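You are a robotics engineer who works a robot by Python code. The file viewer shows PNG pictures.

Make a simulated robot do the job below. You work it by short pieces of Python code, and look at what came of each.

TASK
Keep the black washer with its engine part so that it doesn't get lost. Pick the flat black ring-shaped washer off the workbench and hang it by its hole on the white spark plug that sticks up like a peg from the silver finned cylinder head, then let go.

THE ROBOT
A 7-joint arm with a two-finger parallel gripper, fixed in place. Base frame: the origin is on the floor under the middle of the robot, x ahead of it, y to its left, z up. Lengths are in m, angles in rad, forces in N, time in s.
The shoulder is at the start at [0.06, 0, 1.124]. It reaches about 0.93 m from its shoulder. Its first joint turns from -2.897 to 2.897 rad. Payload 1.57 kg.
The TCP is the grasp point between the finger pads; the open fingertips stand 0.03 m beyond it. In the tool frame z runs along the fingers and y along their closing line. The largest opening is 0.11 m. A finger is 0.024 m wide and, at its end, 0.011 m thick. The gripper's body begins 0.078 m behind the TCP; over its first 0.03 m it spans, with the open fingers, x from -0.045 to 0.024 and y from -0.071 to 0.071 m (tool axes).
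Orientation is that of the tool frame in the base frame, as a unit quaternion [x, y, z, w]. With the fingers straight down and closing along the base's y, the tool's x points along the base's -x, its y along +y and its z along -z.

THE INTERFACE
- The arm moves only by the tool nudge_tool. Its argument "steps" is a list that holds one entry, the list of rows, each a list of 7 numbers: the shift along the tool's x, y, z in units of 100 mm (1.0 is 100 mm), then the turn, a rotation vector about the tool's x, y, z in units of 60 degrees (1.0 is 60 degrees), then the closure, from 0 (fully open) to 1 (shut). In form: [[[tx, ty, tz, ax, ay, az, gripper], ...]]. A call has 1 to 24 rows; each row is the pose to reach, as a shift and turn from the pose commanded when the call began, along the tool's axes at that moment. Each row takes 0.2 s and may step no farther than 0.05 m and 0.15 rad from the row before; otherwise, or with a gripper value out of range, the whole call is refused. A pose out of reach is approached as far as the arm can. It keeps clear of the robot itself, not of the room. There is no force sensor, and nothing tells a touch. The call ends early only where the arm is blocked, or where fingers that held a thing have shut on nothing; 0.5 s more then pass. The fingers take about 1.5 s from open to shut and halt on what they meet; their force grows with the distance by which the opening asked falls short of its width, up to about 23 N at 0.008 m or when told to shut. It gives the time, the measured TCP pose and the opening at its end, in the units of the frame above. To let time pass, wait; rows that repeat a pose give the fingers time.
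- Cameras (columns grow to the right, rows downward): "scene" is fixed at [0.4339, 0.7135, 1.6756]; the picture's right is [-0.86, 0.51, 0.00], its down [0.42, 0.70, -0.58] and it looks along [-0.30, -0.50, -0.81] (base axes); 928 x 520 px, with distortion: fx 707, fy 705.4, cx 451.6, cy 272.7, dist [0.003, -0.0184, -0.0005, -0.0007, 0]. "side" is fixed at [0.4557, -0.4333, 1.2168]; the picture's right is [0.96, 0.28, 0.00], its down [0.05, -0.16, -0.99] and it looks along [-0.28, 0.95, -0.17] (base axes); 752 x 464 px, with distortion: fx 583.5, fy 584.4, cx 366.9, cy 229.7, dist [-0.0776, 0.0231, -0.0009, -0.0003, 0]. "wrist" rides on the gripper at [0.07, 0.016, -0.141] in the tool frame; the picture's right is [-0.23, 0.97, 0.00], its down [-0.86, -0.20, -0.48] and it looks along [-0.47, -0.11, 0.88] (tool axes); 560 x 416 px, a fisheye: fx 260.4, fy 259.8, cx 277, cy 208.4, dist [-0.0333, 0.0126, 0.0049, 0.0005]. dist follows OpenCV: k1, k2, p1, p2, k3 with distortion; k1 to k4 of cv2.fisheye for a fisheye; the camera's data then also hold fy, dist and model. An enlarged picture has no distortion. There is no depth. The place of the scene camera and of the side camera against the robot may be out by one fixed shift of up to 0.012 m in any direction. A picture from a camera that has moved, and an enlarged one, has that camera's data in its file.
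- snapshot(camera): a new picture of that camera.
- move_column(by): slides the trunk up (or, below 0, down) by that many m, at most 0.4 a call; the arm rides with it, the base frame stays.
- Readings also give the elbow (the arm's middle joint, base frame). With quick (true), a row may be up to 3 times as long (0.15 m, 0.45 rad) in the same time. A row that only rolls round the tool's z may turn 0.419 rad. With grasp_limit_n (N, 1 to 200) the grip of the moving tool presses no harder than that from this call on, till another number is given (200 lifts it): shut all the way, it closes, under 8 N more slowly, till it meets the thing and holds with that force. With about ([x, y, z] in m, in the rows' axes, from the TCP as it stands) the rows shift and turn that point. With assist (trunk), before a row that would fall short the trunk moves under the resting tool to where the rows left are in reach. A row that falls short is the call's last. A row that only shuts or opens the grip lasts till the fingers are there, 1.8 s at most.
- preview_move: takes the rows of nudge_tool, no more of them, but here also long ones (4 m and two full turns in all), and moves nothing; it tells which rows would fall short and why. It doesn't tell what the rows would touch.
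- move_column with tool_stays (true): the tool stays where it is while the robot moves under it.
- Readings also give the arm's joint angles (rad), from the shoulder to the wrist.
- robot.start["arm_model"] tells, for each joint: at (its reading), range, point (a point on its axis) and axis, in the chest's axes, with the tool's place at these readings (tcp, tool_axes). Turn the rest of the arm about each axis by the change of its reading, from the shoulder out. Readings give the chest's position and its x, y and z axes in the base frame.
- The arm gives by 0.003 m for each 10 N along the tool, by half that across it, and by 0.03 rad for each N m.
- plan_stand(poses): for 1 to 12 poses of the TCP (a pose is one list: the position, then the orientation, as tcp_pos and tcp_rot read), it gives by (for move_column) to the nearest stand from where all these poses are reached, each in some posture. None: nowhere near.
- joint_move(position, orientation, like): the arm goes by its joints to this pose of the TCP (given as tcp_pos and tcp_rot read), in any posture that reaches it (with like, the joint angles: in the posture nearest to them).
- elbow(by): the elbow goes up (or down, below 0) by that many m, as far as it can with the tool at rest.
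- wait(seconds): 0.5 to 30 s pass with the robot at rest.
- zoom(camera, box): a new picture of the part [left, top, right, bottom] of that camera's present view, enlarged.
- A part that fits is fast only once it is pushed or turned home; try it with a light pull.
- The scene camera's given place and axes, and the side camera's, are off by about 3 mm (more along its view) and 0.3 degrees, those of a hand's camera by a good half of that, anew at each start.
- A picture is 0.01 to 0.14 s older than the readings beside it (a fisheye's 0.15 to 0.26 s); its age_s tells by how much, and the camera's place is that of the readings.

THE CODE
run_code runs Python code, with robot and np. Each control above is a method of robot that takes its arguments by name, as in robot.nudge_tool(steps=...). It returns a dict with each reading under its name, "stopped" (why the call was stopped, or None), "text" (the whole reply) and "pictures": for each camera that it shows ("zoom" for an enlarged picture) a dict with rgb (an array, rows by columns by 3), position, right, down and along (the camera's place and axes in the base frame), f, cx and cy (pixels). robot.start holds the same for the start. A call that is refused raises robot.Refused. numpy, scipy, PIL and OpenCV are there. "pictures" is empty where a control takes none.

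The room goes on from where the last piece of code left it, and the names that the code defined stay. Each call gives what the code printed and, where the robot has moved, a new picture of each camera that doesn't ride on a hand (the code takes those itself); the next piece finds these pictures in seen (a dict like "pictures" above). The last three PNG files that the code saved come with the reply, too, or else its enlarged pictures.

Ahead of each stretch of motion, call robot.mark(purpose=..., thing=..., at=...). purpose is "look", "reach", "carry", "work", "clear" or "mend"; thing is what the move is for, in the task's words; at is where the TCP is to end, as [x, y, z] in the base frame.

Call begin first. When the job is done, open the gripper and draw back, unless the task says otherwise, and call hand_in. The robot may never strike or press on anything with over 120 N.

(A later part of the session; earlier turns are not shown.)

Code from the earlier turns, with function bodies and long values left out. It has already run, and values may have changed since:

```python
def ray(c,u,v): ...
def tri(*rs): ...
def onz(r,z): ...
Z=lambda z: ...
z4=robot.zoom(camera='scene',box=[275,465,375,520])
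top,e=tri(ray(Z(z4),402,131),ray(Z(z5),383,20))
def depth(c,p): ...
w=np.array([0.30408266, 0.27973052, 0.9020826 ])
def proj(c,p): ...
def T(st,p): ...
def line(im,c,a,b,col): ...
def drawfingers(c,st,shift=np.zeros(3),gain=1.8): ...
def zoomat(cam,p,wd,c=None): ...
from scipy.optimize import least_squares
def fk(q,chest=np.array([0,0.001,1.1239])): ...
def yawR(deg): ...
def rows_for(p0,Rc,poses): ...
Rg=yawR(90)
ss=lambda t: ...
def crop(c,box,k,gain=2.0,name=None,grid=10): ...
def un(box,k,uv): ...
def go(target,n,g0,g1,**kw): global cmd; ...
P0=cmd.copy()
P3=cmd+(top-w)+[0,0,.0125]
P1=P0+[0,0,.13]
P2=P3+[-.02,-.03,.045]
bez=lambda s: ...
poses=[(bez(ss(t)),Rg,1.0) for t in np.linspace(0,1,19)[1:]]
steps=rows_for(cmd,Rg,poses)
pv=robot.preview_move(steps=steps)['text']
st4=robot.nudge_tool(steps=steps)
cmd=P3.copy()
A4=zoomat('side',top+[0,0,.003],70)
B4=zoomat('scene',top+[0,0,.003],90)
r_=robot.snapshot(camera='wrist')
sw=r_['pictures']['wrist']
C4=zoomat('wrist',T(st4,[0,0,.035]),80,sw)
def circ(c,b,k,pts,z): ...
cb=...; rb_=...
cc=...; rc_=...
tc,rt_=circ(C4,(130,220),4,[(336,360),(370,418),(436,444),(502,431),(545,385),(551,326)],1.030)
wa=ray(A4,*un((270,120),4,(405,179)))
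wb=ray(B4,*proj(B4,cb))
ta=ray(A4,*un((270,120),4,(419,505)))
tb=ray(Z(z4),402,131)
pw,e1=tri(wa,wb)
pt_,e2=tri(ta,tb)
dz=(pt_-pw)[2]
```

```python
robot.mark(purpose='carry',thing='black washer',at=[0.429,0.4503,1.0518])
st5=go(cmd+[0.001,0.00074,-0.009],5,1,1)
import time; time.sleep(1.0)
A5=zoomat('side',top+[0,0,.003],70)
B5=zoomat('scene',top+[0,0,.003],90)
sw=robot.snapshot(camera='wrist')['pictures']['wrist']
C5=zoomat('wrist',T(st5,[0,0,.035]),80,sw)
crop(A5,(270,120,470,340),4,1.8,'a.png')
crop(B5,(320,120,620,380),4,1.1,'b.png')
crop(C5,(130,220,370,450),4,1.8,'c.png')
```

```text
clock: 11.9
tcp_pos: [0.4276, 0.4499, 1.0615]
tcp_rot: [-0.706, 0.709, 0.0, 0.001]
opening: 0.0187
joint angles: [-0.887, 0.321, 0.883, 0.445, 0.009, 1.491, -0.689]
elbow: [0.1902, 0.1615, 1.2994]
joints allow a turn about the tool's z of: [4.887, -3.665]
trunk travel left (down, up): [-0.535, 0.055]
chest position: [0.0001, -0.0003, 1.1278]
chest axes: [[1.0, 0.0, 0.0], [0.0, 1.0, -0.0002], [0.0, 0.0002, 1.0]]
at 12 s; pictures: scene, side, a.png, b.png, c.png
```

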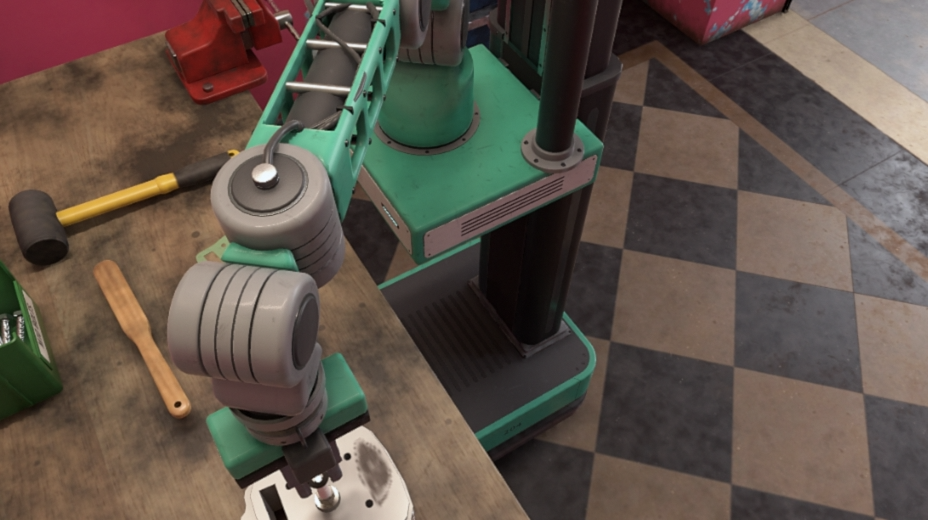

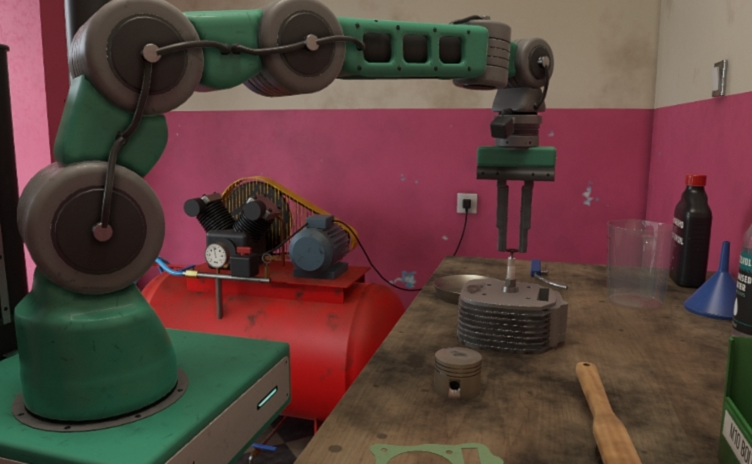

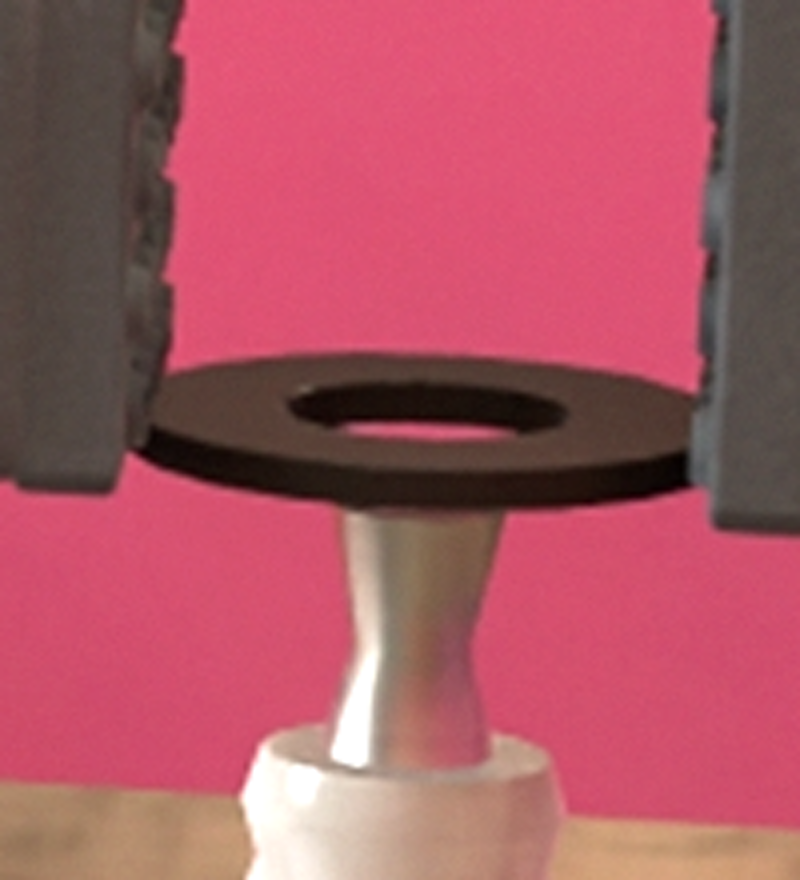

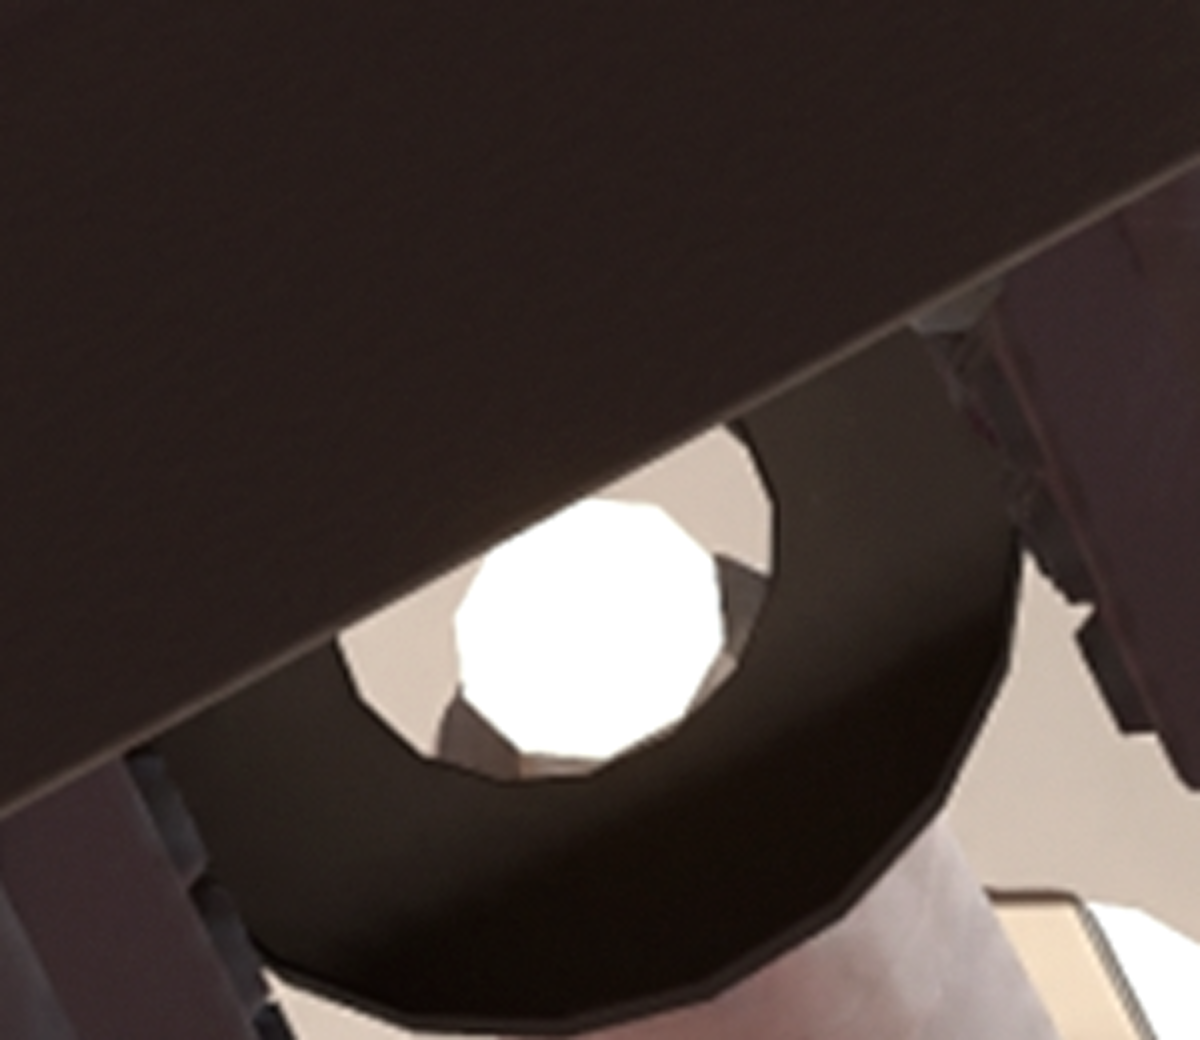

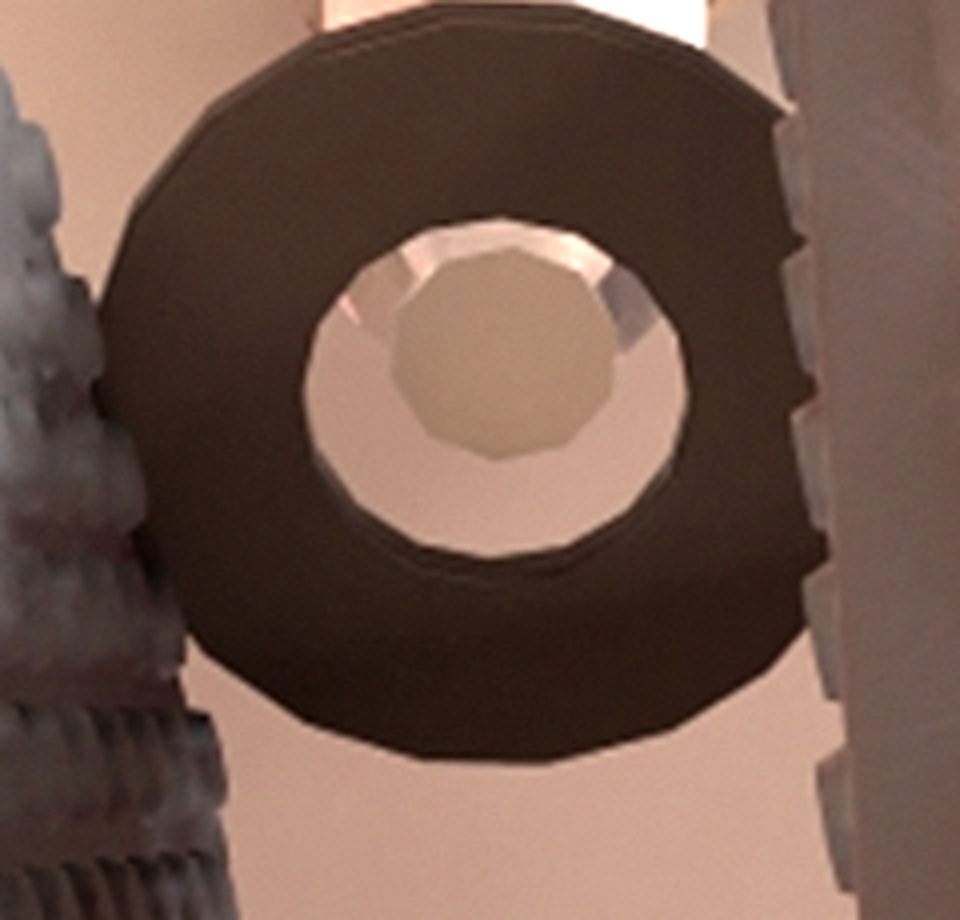

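```python
st6=go(cmd+[-0.0001,0.0001,-0.0107],7,1,1)
time.sleep(1.0)
A6=zoomat('side',top+[0,0,-.005],70)
B6=zoomat('scene',top+[0,0,-.005],90)
sw=robot.snapshot(camera='wrist')['pictures']['wrist']
C6=zoomat('wrist',T(st6,[0,0,.03]),80,sw)
crop(A6,(250,120,500,360),4,1.8,'a.png')
crop(B6,(300,110,640,410),3,1.1,'b.png')
crop(C6,(100,160,420,450),3,1.8,'c.png')
```

```text
clock: 13.5
tcp_pos: [0.4276, 0.4511, 1.0511]
tcp_rot: [-0.706, 0.709, 0.0, 0.001]
opening: 0.0187
joint angles: [-0.887, 0.326, 0.895, 0.452, 0.007, 1.468, -0.688]
elbow: [0.19, 0.1647, 1.2964]
joints allow a turn about the tool's z of: [4.887, -3.665]
trunk travel left (down, up): [-0.535, 0.055]
chest position: [0.0001, -0.0003, 1.1278]
chest axes: [[1.0, 0.0, 0.0], [0.0, 1.0, -0.0002], [0.0, 0.0002, 1.0]]
at 14 s; pictures: scene, side, a.png, b.png, c.png
```

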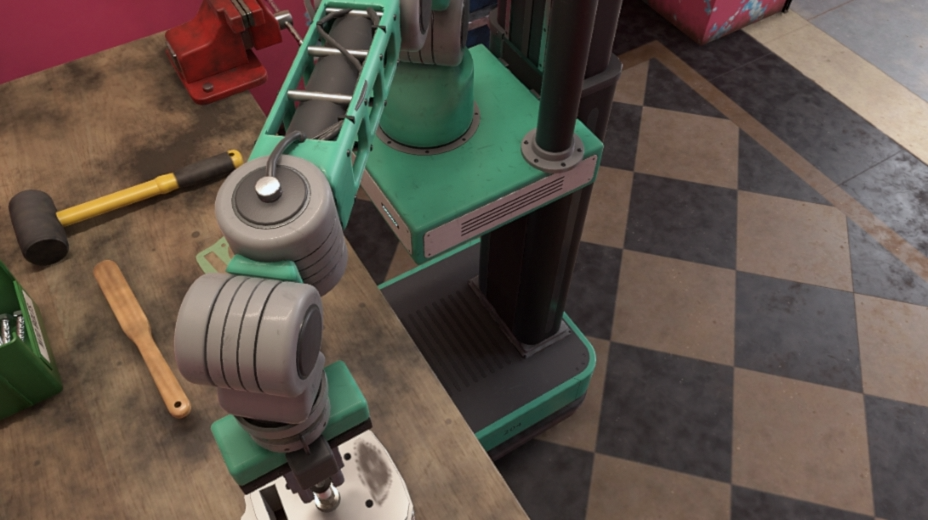

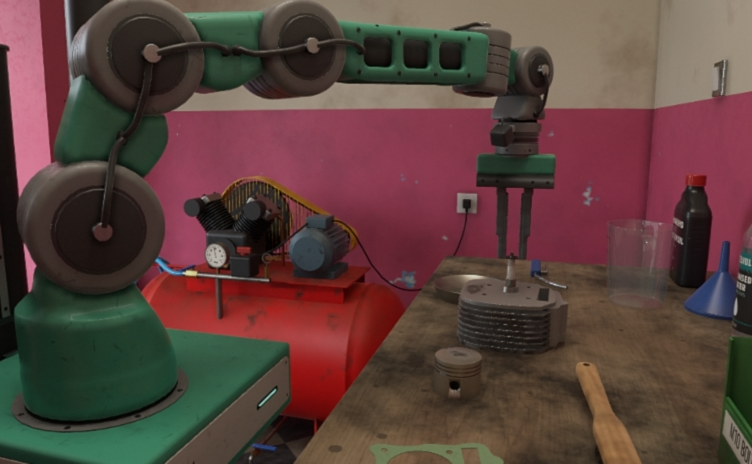

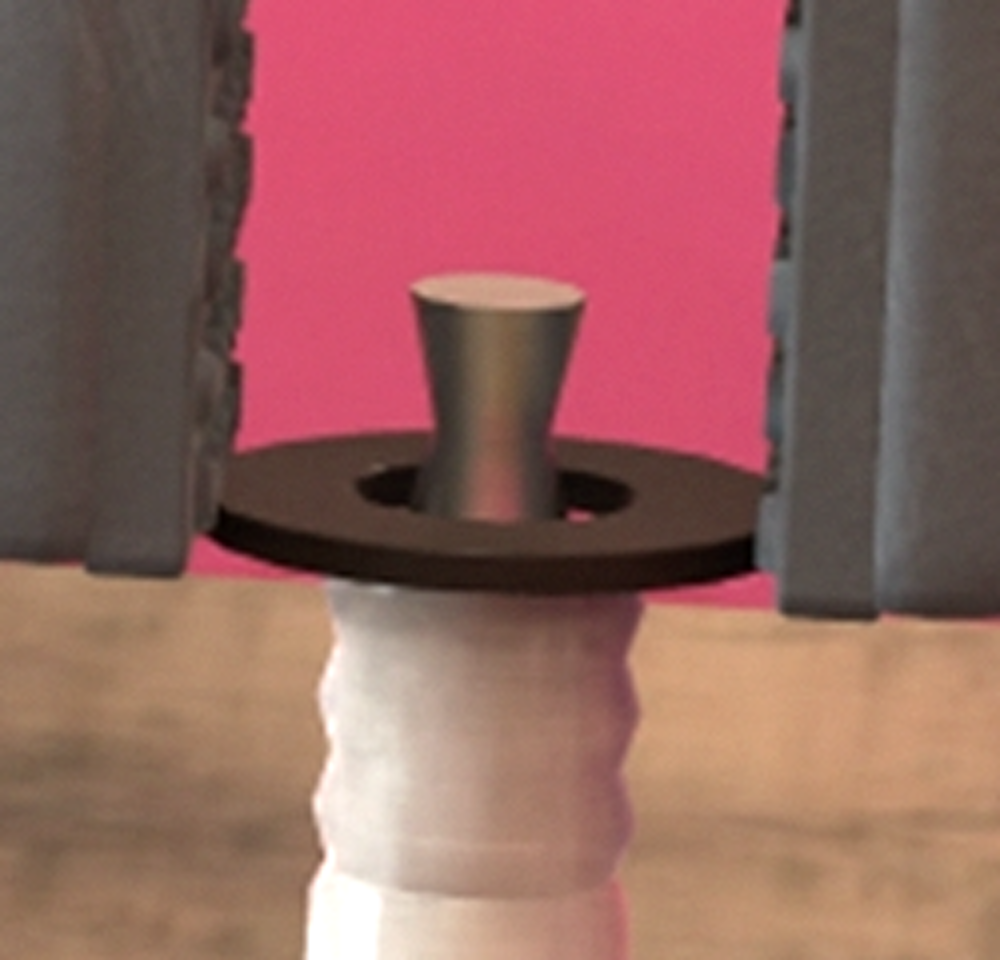

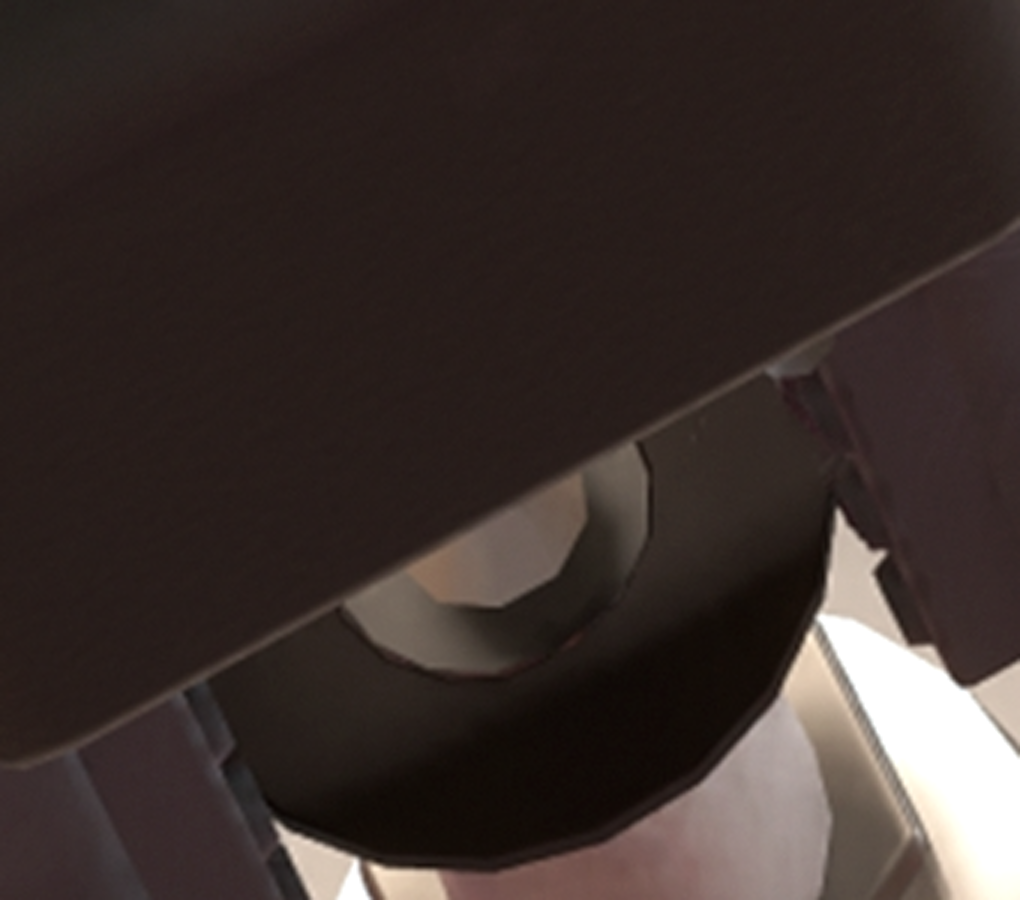

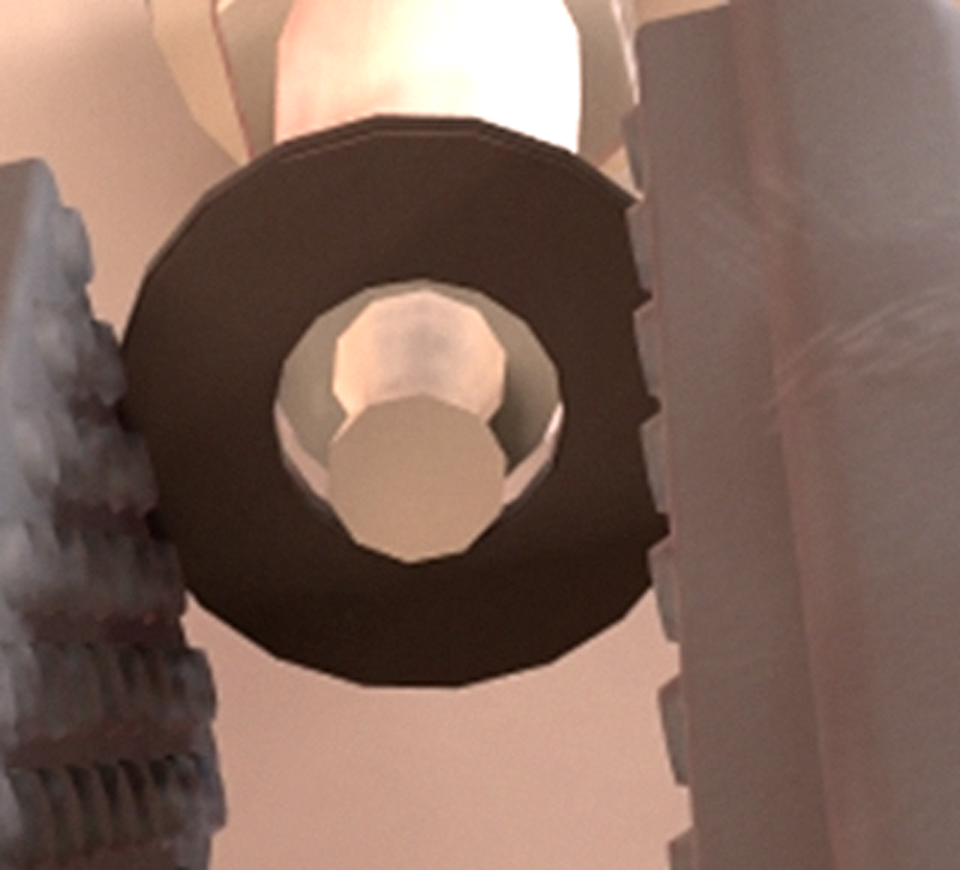

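```python
robot.mark(purpose='clear',thing='black washer',at=[0.40,0.41,1.17])
st7=robot.nudge_tool(steps=[[[0,0,0,0,0,0,0.6]]]);print(st7['text'])
time.sleep(0.5)
A7=zoomat('side',top+[0,0,-.015],80)
sw=robot.snapshot(camera='wrist')['pictures']['wrist']
C7=zoomat('wrist',T(st7,[0,0,.03]),90,sw)
crop(A7,(0,0,1000,1000),1.5,1.6,'a.png')
crop(C7,(0,0,1000,1000),1.5,1.4,'b.png')
```

```text
clock: 14.5
tcp_pos: [0.4276, 0.4513, 1.0509]
tcp_rot: [-0.706, 0.709, 0.0, 0.001]
opening: 0.0437
joint angles: [-0.888, 0.326, 0.895, 0.452, 0.007, 1.468, -0.688]
elbow: [0.19, 0.1647, 1.2964]
joints allow a turn about the tool's z of: [4.887, -3.665]
trunk travel left (down, up): [-0.535, 0.055]
chest position: [0.0001, -0.0003, 1.1278]
chest axes: [[1.0, 0.0, 0.0], [0.0, 1.0, -0.0002], [0.0, 0.0002, 1.0]]
at 15 s; pictures: scene, side, a.png, b.png
```

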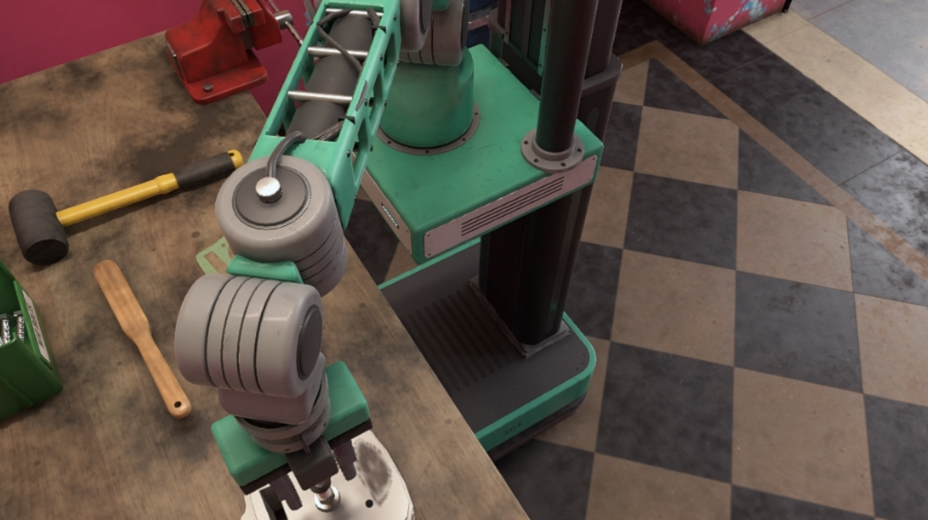

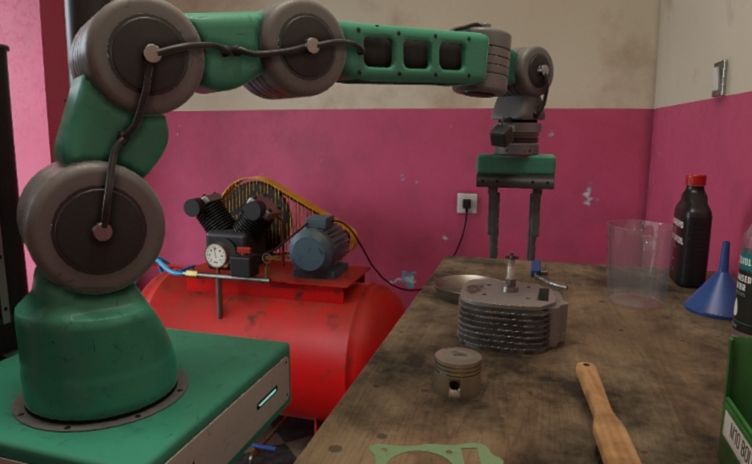

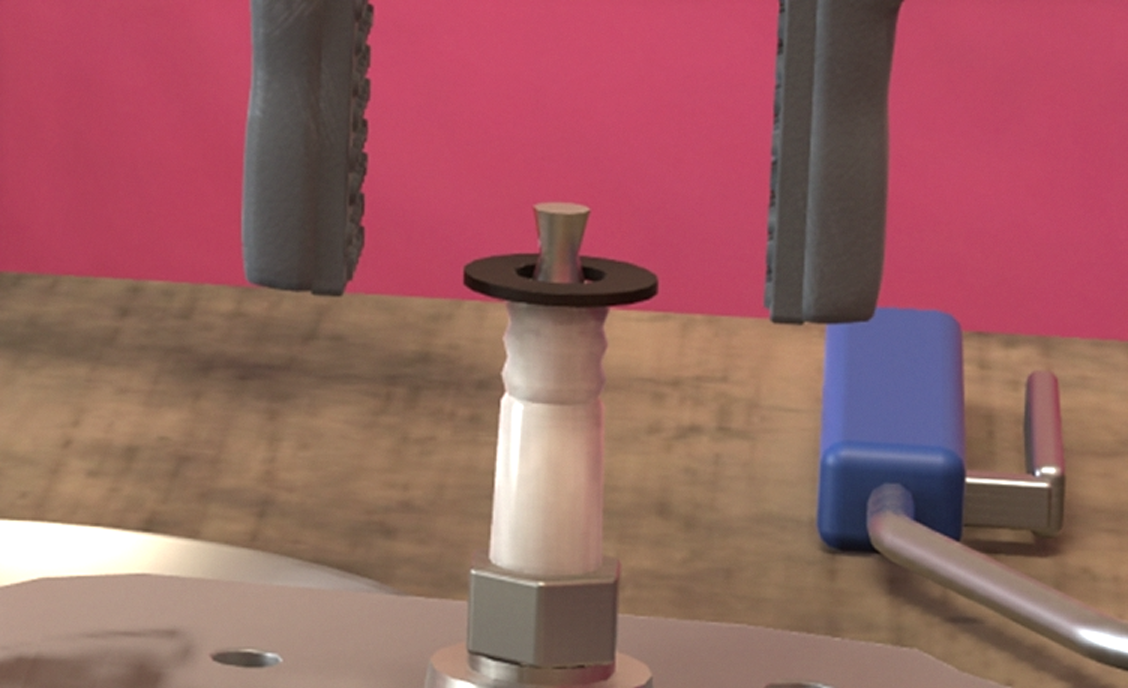

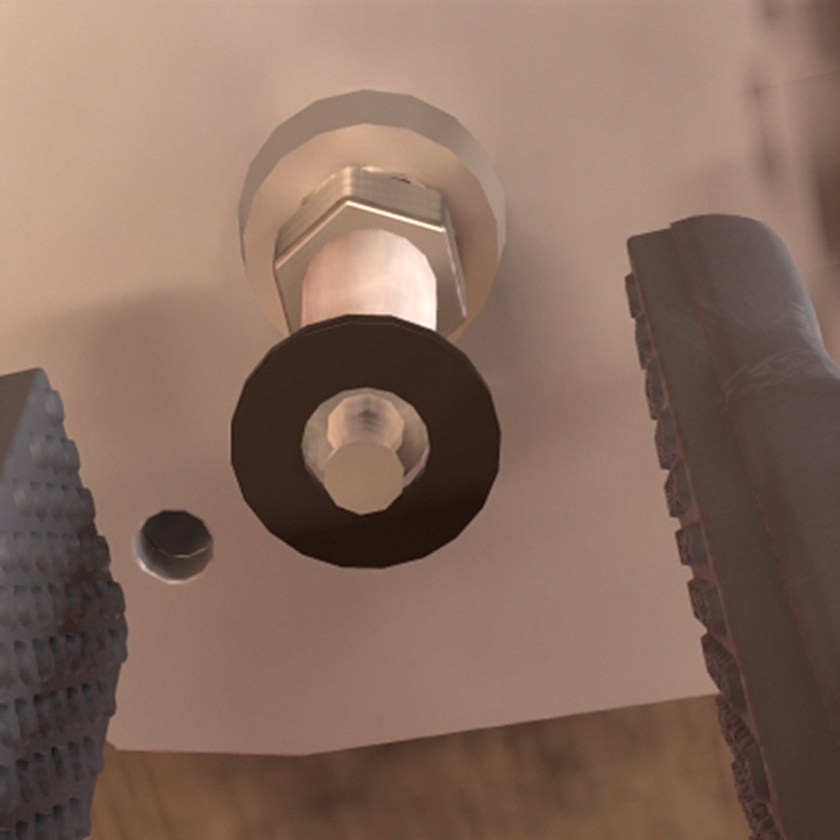

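```python
P0=cmd.copy();P3=np.array([0.40,0.41,1.17]);P1=P0+[0,0,.06];P2=P3+[.015,.02,-.025]
poses=[(bez(ss(t)),Rg,0.6*(1-ss(t))) for t in np.linspace(0,1,9)[1:]]
steps=rows_for(cmd,Rg,poses)
pv=robot.preview_move(steps=steps)['text'];print(pv)
assert 'every row' in pv
st8=robot.nudge_tool(steps=steps);cmd=P3.copy();print(st8['text'])
time.sleep(1.0)
A8=zoomat('side',top+[0,0,-.015],80)
B8=zoomat('scene',top+[0,0,-.015],100)
```

```text
every row is in reach
clock: 16.6
tcp_pos: [0.3984, 0.409, 1.1722]
tcp_rot: [-0.706, 0.708, -0.001, 0.002]
opening: 0.1096
joint angles: [-0.878, 0.11, 0.834, 0.541, -0.017, 1.655, -0.674]
elbow: [0.1684, 0.129, 1.3481]
joints allow a turn about the tool's z of: [4.538, -3.142]
trunk travel left (down, up): [-0.535, 0.055]
chest position: [0.0001, -0.0003, 1.1278]
chest axes: [[1.0, 0.0, 0.0], [0.0, 1.0, -0.0001], [0.0, 0.0001, 1.0]]
at 17 s; pictures: scene, side, 067_zoom.png, 068_zoom.png
```

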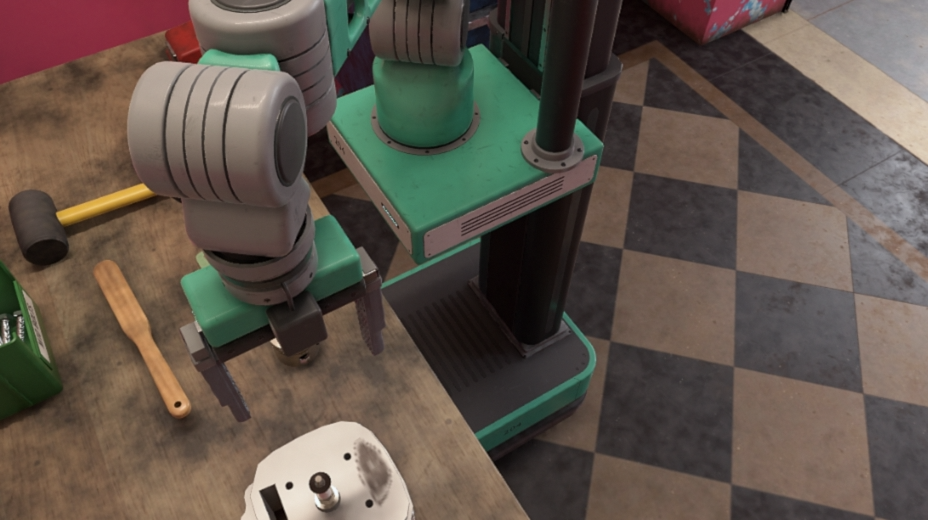

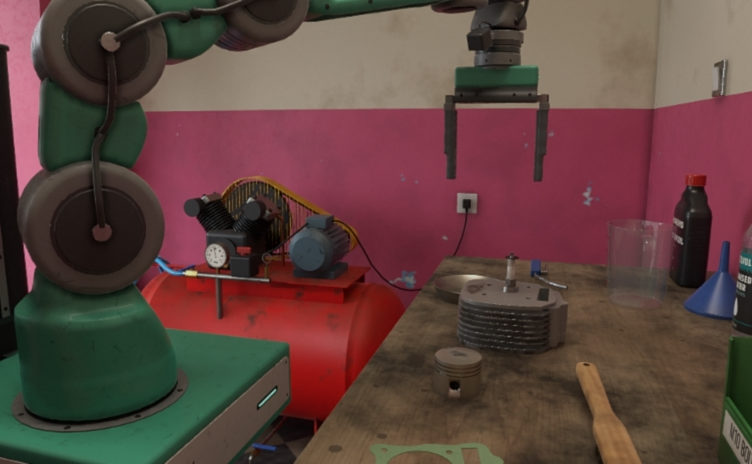

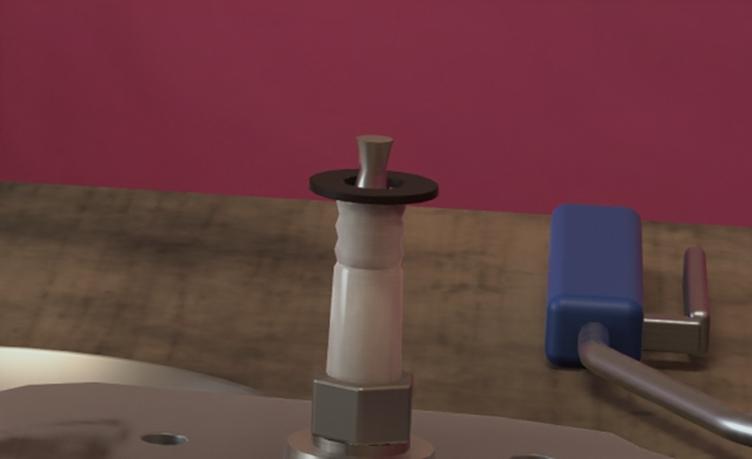

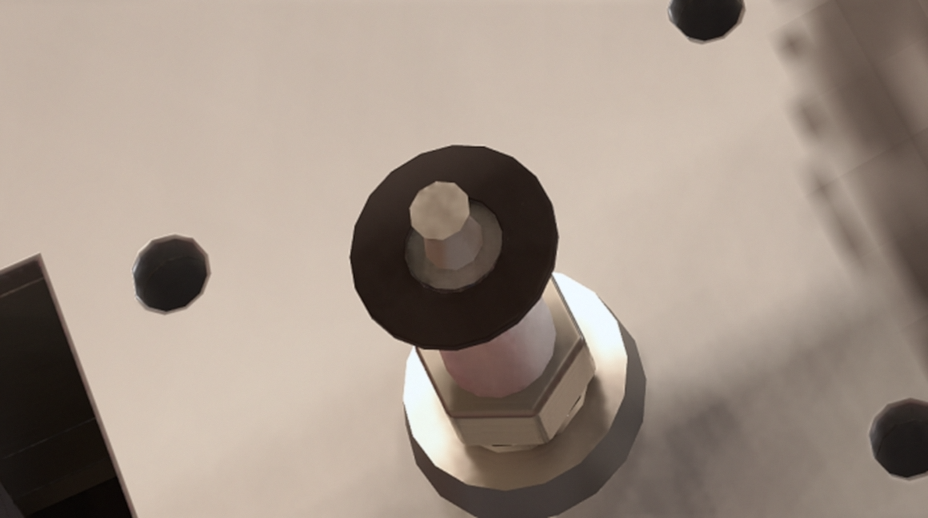

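Request:
hand_in()

```text
Handed in.
```

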